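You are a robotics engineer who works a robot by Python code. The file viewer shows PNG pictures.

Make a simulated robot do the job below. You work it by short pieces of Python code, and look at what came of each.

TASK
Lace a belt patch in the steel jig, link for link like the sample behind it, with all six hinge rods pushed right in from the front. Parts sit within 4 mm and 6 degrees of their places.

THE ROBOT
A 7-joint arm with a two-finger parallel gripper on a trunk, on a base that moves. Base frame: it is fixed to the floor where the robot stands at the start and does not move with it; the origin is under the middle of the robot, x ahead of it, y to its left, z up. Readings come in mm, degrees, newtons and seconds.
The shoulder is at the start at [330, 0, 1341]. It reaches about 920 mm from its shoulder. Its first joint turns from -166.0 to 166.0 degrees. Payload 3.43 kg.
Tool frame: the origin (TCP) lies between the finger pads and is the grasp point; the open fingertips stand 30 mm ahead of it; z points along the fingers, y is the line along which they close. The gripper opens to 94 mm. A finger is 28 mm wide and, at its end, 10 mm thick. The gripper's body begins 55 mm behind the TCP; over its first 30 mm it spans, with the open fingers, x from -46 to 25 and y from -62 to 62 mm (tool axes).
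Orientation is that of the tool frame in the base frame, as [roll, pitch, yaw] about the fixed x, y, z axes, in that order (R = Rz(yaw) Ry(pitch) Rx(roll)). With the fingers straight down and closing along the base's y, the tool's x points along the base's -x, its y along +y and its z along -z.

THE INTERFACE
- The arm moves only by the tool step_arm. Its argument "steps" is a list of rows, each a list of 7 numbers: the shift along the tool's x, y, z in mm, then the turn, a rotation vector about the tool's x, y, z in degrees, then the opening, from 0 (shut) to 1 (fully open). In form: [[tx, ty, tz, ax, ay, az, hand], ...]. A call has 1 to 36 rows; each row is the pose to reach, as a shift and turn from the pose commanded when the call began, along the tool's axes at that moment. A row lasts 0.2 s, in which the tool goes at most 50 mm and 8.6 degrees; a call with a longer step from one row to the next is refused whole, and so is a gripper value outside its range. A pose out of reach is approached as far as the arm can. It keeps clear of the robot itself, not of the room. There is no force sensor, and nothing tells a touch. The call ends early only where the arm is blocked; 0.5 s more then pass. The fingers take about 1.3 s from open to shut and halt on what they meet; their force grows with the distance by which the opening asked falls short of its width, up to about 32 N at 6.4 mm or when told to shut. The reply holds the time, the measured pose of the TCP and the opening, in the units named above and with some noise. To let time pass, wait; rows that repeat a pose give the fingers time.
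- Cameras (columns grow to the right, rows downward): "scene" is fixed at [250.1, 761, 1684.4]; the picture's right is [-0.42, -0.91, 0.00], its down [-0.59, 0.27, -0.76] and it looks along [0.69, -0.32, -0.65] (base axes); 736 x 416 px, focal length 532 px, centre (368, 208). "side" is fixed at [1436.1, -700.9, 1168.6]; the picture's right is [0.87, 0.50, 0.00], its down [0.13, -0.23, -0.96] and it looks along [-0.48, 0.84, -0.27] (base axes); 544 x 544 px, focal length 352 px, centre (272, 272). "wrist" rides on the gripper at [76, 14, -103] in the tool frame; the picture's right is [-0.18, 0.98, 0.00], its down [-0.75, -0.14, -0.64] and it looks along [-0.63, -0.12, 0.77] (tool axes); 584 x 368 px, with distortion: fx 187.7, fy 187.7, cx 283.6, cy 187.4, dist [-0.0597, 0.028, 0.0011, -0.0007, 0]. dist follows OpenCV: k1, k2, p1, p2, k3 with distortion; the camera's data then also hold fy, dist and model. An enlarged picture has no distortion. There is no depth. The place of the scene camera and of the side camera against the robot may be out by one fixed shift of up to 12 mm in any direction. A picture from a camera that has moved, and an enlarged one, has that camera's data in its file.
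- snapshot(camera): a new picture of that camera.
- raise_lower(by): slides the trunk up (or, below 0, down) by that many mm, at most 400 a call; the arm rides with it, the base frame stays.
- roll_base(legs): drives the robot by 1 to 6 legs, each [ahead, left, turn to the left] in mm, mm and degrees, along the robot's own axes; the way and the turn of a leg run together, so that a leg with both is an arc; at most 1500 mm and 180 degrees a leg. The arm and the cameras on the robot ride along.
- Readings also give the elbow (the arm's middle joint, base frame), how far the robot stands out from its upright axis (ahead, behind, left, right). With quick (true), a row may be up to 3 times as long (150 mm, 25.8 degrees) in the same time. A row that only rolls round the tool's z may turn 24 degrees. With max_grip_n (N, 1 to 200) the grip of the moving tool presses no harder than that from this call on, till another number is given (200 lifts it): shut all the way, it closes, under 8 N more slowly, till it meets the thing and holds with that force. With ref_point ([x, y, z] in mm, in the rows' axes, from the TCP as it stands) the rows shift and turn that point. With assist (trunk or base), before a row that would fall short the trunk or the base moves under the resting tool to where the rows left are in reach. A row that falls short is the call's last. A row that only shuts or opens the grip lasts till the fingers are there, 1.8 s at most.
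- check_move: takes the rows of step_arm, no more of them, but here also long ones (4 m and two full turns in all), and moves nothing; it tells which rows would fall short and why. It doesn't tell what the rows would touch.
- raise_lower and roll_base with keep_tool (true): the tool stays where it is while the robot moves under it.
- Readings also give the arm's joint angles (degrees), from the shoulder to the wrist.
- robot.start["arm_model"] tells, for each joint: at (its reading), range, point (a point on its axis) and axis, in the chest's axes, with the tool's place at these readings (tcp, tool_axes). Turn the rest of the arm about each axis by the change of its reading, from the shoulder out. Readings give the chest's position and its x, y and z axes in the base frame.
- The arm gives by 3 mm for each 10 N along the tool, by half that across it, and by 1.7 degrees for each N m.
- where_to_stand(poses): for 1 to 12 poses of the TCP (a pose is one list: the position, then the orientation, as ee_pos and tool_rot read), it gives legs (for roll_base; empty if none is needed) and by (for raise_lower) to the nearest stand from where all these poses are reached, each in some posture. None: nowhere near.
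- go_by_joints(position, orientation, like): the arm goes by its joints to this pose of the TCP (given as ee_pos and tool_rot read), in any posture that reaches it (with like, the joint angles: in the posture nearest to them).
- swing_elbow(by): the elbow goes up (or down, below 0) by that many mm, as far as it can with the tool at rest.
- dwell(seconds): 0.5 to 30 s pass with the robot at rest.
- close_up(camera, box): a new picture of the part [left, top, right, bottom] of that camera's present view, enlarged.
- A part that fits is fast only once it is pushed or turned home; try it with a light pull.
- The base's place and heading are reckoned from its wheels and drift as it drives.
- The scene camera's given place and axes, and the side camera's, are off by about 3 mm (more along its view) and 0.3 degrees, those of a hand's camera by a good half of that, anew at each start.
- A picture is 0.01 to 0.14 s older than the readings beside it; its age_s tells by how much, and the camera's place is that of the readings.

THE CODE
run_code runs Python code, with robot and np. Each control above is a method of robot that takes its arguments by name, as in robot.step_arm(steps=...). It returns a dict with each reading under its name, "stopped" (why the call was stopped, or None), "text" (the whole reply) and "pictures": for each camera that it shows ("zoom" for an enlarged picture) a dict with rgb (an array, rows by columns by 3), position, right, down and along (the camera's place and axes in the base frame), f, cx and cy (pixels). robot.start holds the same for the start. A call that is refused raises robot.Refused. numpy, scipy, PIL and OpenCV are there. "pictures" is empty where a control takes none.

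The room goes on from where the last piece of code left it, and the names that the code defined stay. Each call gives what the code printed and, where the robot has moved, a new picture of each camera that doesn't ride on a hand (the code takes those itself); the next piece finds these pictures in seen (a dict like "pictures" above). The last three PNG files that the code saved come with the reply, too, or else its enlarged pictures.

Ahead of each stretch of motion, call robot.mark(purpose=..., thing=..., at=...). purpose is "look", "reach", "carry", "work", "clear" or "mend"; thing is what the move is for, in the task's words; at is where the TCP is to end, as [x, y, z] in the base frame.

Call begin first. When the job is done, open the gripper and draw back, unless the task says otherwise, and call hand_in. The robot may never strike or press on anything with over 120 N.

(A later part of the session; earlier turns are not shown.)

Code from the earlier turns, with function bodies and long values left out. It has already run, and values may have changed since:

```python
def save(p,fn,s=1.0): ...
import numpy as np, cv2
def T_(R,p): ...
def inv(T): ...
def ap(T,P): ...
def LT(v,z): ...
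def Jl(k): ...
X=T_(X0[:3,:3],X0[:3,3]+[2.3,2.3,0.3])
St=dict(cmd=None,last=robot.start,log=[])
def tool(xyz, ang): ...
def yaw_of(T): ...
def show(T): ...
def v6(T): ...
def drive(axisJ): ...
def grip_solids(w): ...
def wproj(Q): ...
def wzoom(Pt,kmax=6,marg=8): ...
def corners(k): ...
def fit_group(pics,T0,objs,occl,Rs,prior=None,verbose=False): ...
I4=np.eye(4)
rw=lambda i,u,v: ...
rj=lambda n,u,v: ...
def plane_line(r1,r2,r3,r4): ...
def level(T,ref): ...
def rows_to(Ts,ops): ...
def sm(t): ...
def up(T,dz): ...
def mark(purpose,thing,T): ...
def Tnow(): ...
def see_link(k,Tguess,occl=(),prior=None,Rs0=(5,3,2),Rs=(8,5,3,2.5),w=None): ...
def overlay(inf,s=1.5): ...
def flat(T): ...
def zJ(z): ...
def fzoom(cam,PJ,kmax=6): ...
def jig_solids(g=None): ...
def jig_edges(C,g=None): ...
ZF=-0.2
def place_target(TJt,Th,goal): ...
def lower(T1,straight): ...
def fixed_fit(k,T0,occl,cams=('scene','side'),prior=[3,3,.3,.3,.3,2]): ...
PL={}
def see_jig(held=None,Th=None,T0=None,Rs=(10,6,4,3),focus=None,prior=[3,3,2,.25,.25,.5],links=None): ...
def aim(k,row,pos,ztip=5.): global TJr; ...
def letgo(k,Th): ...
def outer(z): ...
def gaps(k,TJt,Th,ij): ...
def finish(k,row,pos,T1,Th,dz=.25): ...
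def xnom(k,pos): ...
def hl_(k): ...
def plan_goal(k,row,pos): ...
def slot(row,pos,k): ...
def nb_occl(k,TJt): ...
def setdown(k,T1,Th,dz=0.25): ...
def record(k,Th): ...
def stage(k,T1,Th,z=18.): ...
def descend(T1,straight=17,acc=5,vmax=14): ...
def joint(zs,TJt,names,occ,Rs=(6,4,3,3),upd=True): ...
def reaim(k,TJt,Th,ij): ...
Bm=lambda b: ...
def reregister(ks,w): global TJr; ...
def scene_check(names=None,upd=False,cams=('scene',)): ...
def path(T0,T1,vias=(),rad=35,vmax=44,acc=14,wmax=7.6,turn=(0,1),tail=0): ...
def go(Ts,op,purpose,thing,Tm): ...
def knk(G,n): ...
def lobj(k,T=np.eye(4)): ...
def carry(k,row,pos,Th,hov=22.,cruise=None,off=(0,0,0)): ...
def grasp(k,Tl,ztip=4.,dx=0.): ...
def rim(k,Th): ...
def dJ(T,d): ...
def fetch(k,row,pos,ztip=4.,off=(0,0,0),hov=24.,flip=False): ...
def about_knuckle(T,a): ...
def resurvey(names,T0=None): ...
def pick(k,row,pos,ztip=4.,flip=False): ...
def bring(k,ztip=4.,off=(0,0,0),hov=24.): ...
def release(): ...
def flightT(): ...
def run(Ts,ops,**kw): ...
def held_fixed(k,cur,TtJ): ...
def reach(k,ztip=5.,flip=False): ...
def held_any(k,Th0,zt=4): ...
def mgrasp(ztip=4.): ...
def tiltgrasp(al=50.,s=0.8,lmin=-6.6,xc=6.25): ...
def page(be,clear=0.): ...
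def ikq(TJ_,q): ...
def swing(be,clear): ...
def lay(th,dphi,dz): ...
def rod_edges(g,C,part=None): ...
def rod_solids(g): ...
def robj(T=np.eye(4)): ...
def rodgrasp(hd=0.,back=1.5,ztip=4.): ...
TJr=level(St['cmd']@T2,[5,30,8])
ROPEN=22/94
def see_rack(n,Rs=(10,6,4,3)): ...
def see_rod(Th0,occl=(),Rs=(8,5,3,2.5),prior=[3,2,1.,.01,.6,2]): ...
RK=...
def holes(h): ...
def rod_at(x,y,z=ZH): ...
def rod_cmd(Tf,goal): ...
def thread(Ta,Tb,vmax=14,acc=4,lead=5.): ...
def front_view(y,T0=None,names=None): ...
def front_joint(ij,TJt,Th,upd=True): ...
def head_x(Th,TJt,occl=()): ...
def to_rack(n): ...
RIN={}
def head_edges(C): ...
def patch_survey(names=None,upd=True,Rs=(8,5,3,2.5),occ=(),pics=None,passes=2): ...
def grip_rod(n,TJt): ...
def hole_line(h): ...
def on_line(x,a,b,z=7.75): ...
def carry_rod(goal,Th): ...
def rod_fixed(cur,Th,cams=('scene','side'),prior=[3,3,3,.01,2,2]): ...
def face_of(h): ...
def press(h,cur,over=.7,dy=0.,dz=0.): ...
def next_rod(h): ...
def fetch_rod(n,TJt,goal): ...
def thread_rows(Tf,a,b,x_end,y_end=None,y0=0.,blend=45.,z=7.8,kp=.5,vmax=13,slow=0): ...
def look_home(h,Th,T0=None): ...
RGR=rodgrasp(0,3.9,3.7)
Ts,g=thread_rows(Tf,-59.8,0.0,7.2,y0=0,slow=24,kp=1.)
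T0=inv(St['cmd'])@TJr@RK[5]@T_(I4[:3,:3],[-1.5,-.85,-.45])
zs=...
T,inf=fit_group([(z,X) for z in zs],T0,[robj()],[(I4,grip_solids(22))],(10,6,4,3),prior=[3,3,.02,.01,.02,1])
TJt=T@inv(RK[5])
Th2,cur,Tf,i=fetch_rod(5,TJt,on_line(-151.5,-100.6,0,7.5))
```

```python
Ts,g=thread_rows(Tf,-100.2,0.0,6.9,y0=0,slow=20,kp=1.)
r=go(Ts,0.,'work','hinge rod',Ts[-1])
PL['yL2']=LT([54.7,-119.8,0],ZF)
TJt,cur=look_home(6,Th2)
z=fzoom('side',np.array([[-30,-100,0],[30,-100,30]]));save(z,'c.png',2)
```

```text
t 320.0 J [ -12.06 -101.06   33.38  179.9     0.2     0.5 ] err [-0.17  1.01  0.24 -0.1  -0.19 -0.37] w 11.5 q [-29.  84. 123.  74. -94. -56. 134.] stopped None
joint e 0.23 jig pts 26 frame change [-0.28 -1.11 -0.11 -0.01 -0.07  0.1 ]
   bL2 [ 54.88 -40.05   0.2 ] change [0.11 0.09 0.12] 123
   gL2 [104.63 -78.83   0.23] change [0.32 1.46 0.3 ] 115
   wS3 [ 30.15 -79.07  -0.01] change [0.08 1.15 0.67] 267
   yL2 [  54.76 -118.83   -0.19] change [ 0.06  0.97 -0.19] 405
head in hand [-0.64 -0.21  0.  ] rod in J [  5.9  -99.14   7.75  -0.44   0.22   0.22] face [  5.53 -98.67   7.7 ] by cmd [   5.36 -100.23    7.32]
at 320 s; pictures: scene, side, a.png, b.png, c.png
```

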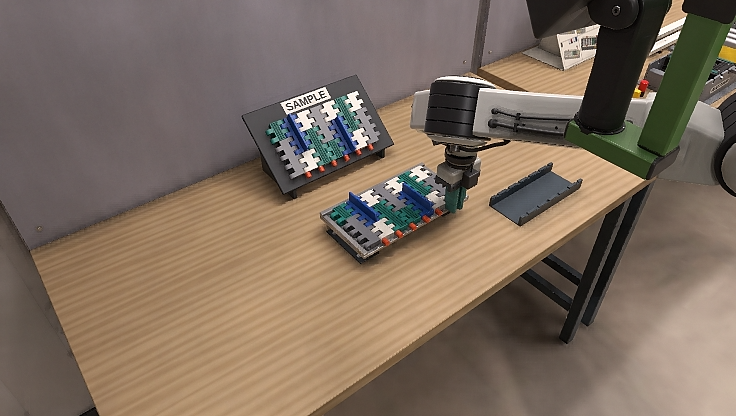

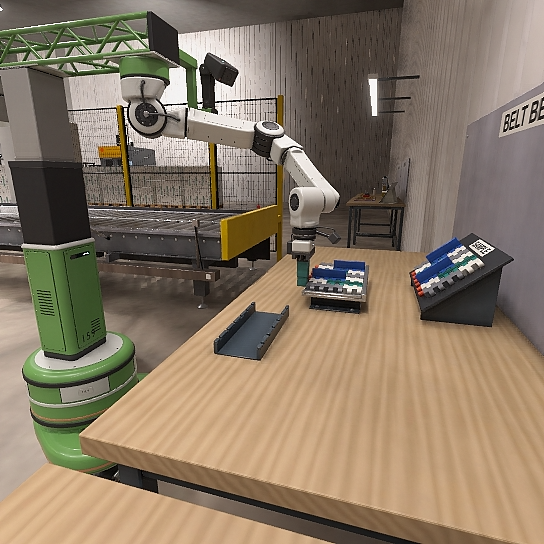

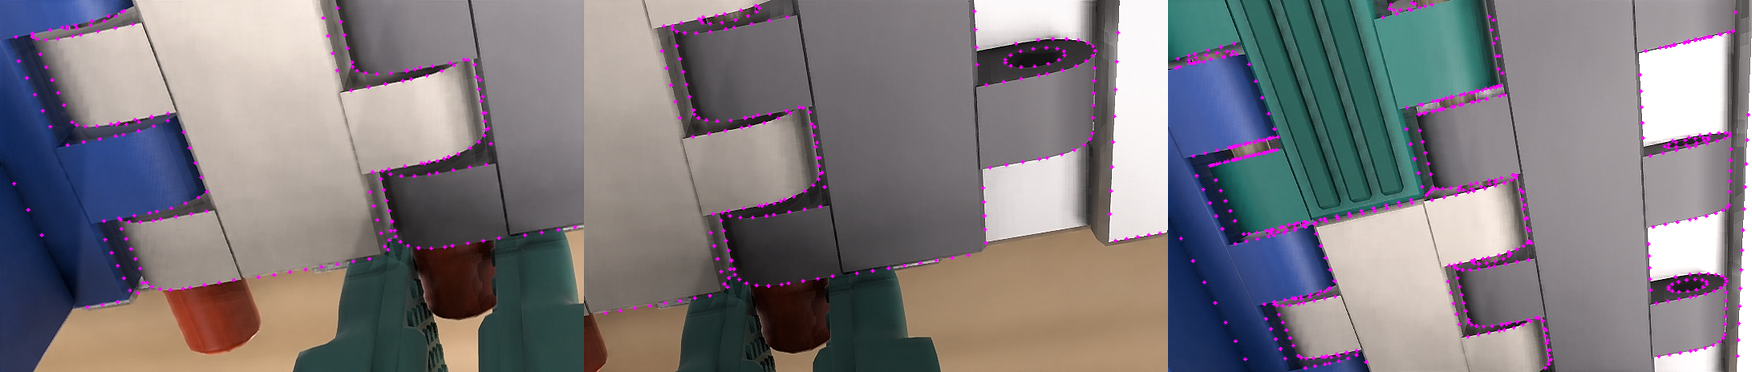

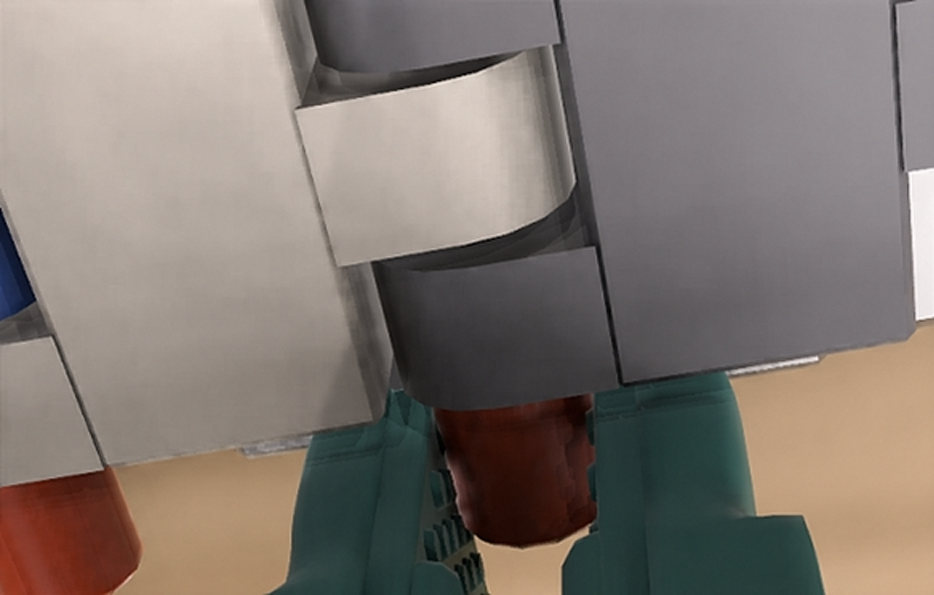

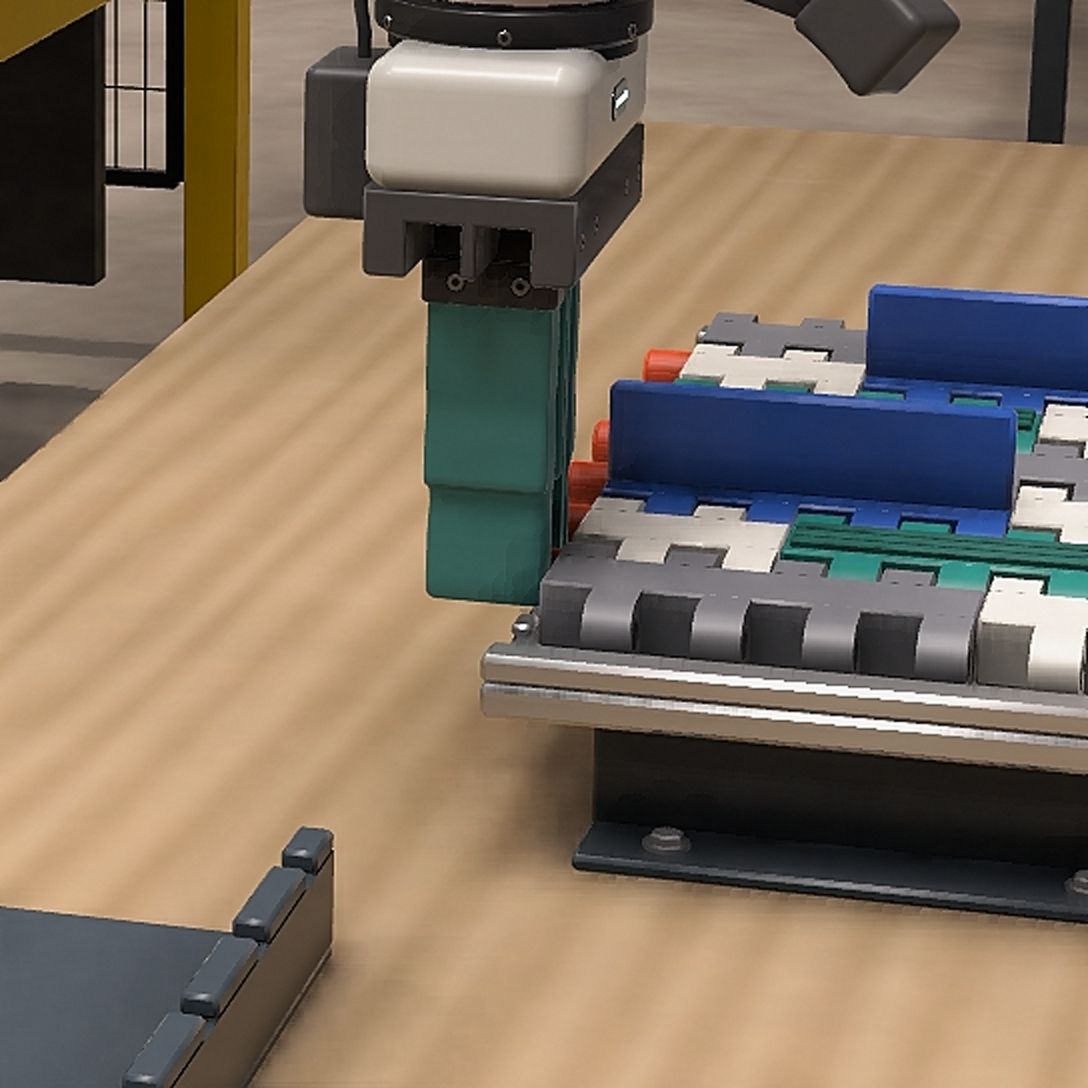

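```python
a=(inv(TJr)@St['cmd'])[:3,3];Tend=flat(dJ(St['cmd'],[-130,-110,110]))
mark('clear','hinge rod',Tend);r=run([St['cmd']],[ROPEN])
if r['grip_width']<19: r=robot.dwell(seconds=.5);St['last']=r;print(r['grip_width'])
vias=[[a[0]-7,a[1],a[2]+1],[a[0]-18,a[1],a[2]+28]]
Ts=path(St['cmd'],Tend,vias=[ap(TJr,v) for v in vias],rad=[(4,6),(12,45)],acc=10,vmax=36)
ops=[ROPEN if (inv(TJr)@T)[2,3]<a[2]+30 else 1. for T in Ts]
r=go(Ts,ops,'clear','hinge rod',Tend)
f=face_of(6);RIN[6]=rod_at(f[0],f[1],7.2)
iv=patch_survey()
z=fzoom('scene',np.array([[-15,160,0],[-15,-160,0],[400,190,100],[400,-190,100],[300,190,-20]]));save(z,'a.png',2.3)
z=fzoom('scene',np.array([[-15,160,0],[-15,-160,0],[166,160,0],[166,-160,30]]));save(z,'b.png',2.3)
z=fzoom('side',np.array([[-20,-160,-5],[170,-160,-5],[0,130,40],[160,130,40]]));save(z,'c.png',2)
```

```text
t 320.8 J [ -12.08 -101.16   32.98  179.9     0.2     0.5 ] err [-0.19  1.1   0.64 -0.1  -0.19 -0.37] w 22.6 q [-29.  84. 123.  74. -94. -56. 134.] stopped None
t 323.4 J [-140.4  -210.56  143.08 -179.9    -0.1     0.3 ] err [ 1.49  0.5   0.54  0.1   0.1  -0.17] w 93.5 q [-22.  98. 118. 105. -91. -60. 100.] stopped None
gS1 (1, 'b') [129.35 121.07   0.19] was [129.35 121.07   0.2 ] 343 0.27
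yL1 (1, 'f') [ 54.87 119.99   0.52] was [ 54.87 119.99   0.52] 697 0.23
bL1 (2, 'b') [104.31  81.41   0.54] was [104.3   81.41   0.54] 473 0.34
wS2 (2, 'f') [30.12 80.8   0.39] was [30.12 80.79  0.4 ] 331 0.27
wS1 (3, 'b') [129.37  41.83  -0.2 ] was [129.37  41.83  -0.2 ] 279 0.3
gL1 (3, 'f') [55.12 41.56  0.08] was [55.12 41.56  0.08] 635 0.3
yL3 (4, 'b') [104.43   1.04   0.16] was [104.43   1.02   0.15] 557 0.27
gS2 (4, 'f') [30.18  0.61  0.21] was [30.18  0.61  0.21] 412 0.41
wS4 (5, 'b') [129.13 -39.43   0.16] was [129.13 -39.84   0.96] 222 0.19
bL2 (5, 'f') [ 54.77 -39.54   0.2 ] was [ 54.77 -40.14   0.08] 512 0.33
gL2 (6, 'b') [104.29 -78.87   0.22] was [104.32 -80.29  -0.06] 405 0.37
wS3 (6, 'f') [ 30.01 -79.01  -0.36] was [ 30.15 -79.07  -0.01] 319 0.38
wS5 (7, 'b') [ 129.   -118.45   -0.84] was [ 128.59 -120.19    0.36] 249 0.28
yL2 (7, 'f') [  54.69 -118.63   -0.36] was [  54.76 -118.83   -0.19] 625 0.22
rod 1 [  5.65 100.22   7.2 ] face [  5.69 100.63   7.7 ] gap 0.04 76 0.17
rod 2 [ 6.08 60.92  7.2 ] face [ 5.79 61.49  7.7 ] gap -0.29 80 0.14
rod 3 [ 5.51 21.14  7.2 ] face [ 5.8  20.52  7.7 ] gap 0.29 111 0.22
rod 4 [  5.74 -19.67   7.2 ] face [  5.4  -19.71   7.7 ] gap -0.34 120 0.23
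rod 5 [  6.01 -58.95   7.2 ] face [  5.84 -58.86   7.7 ] gap -0.17 115 0.17
rod 6 [  5.74 -99.36   7.2 ] face [  5.52 -98.32   7.7 ] gap -0.22 80 0.24
at 323 s; pictures: scene, side, a.png, b.png, c.png
```

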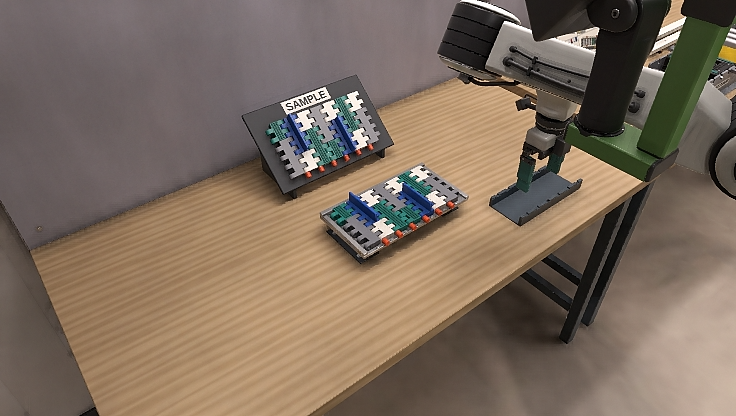

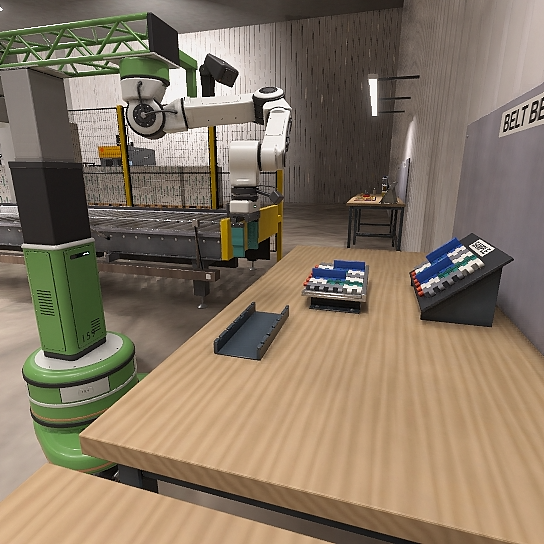

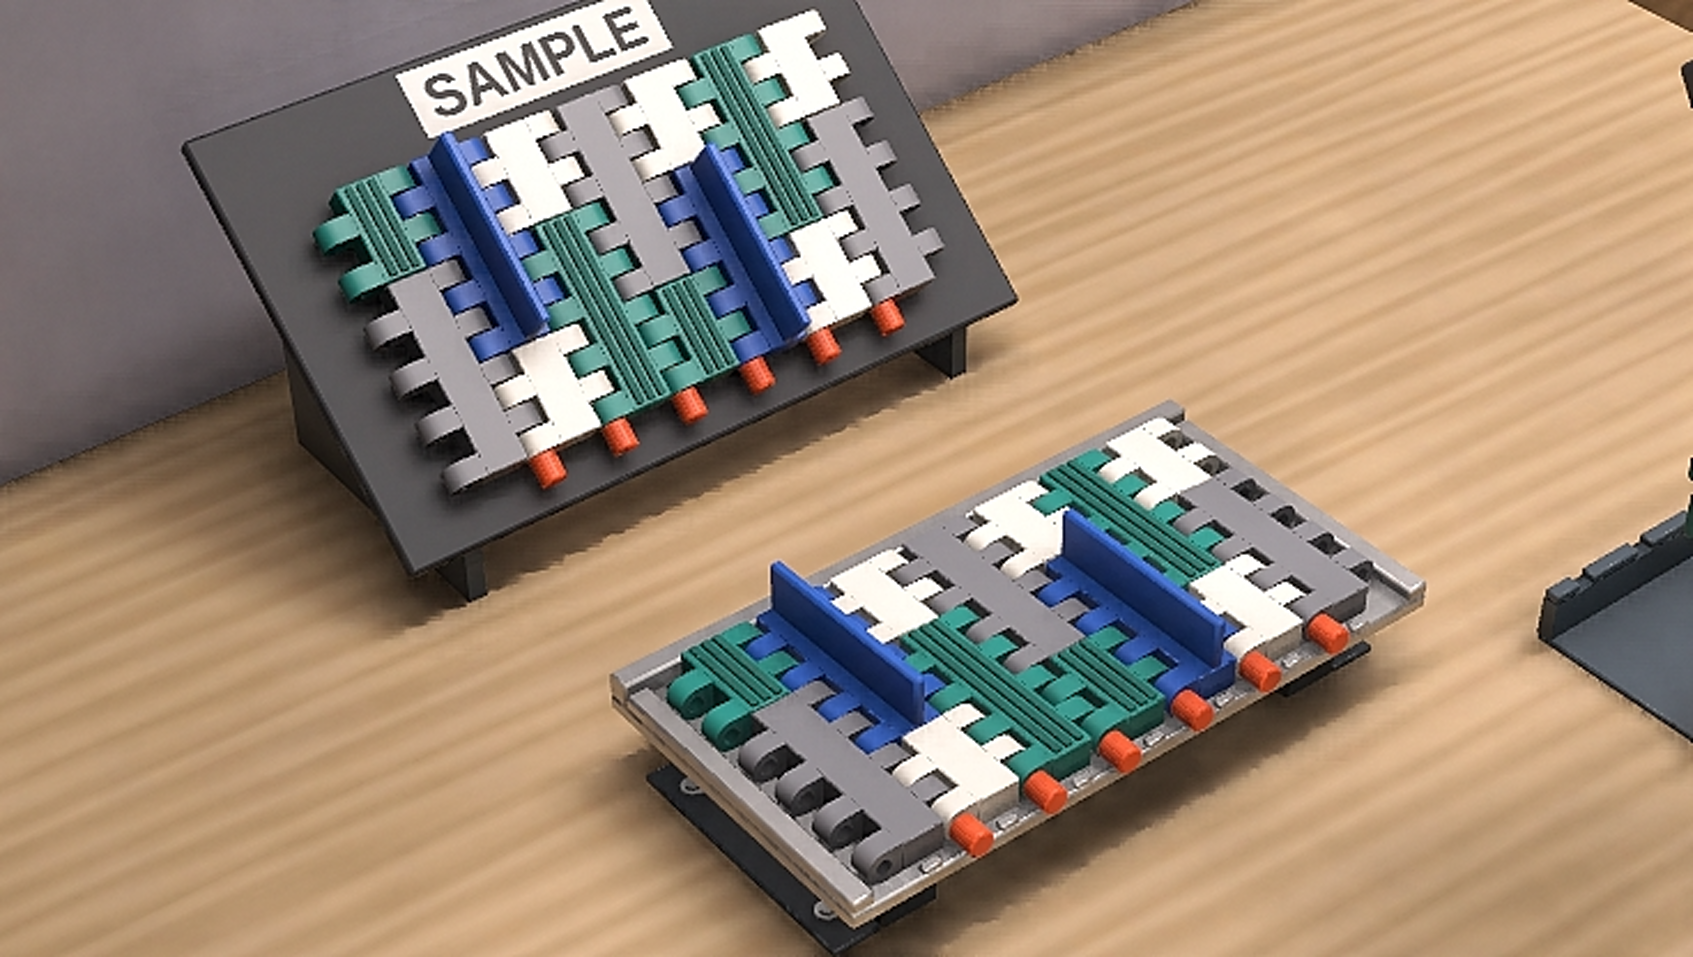

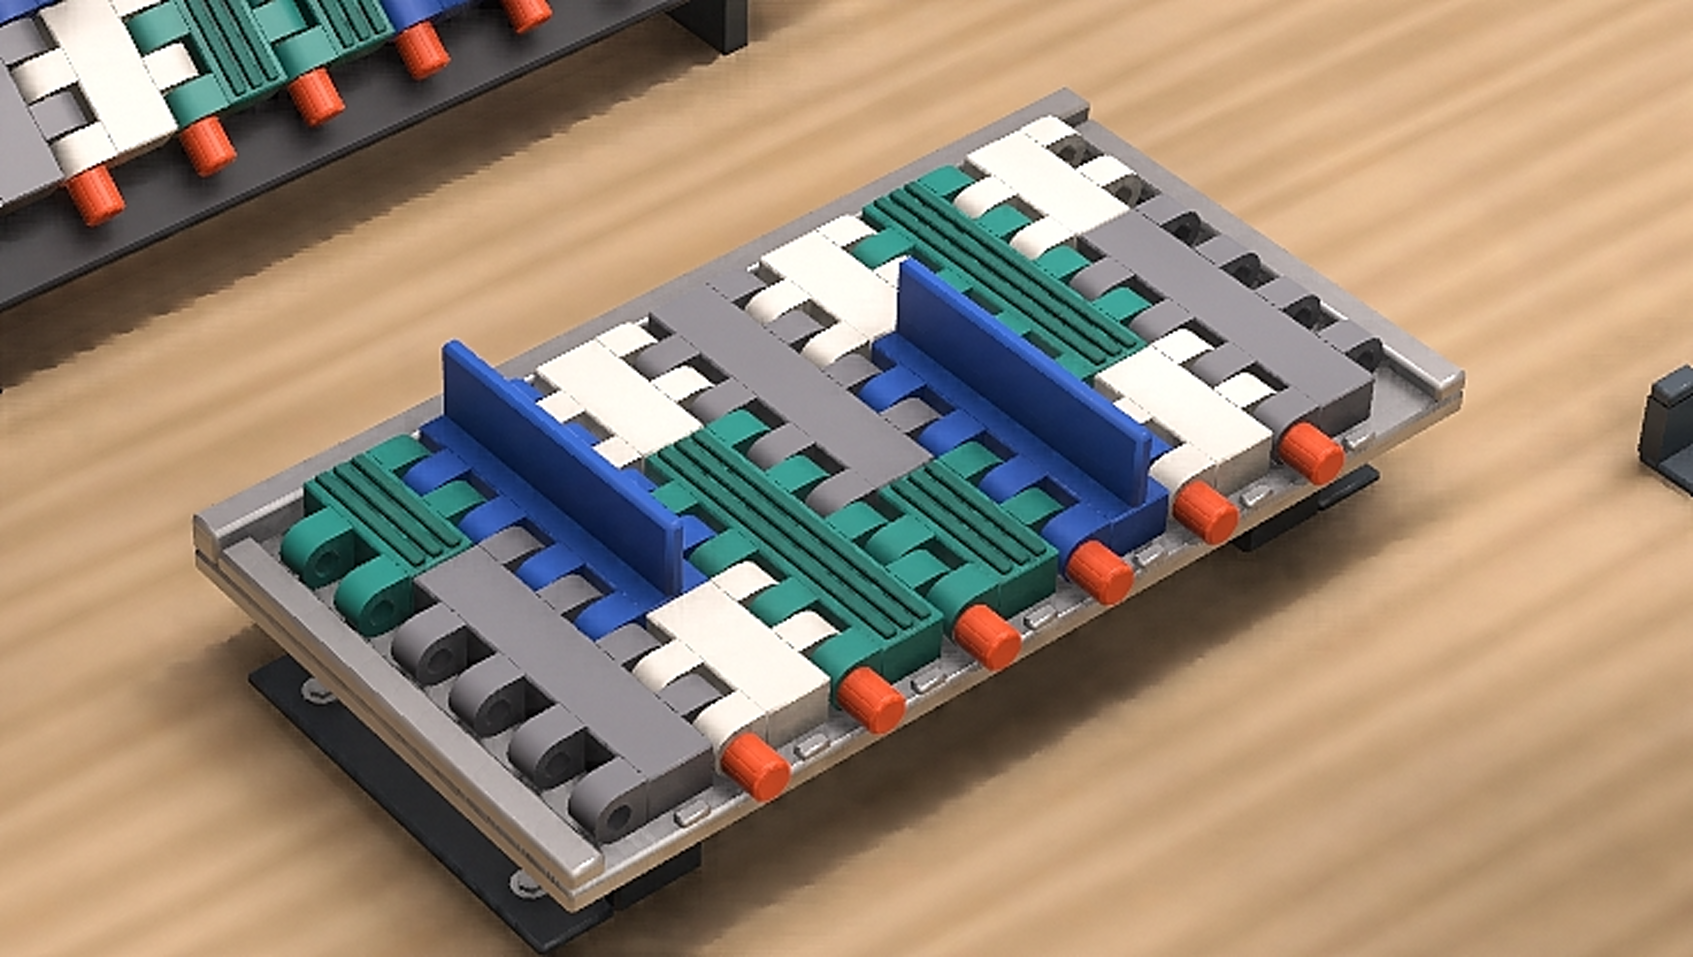

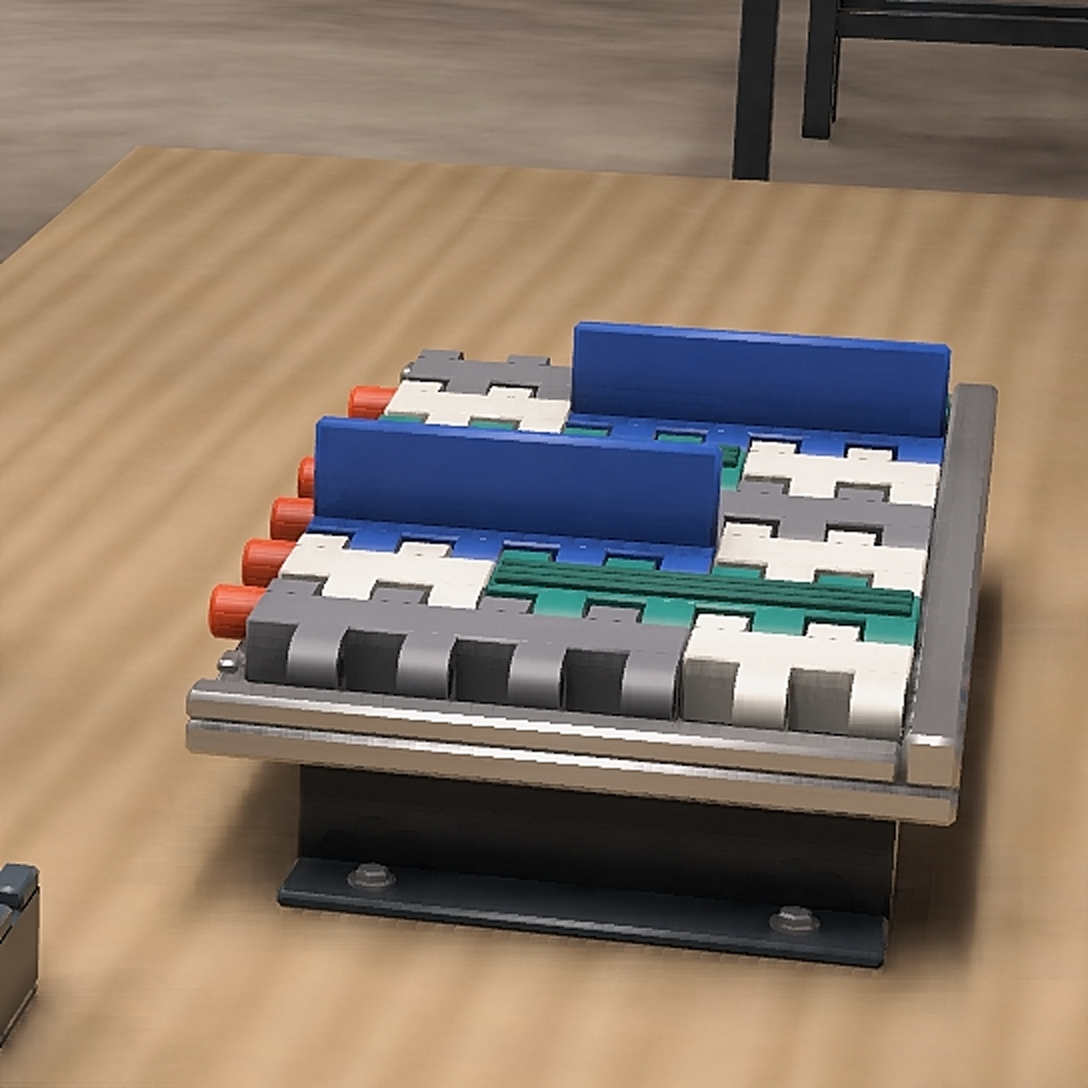

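Request:
hand_in()

```text
Handed in.
```

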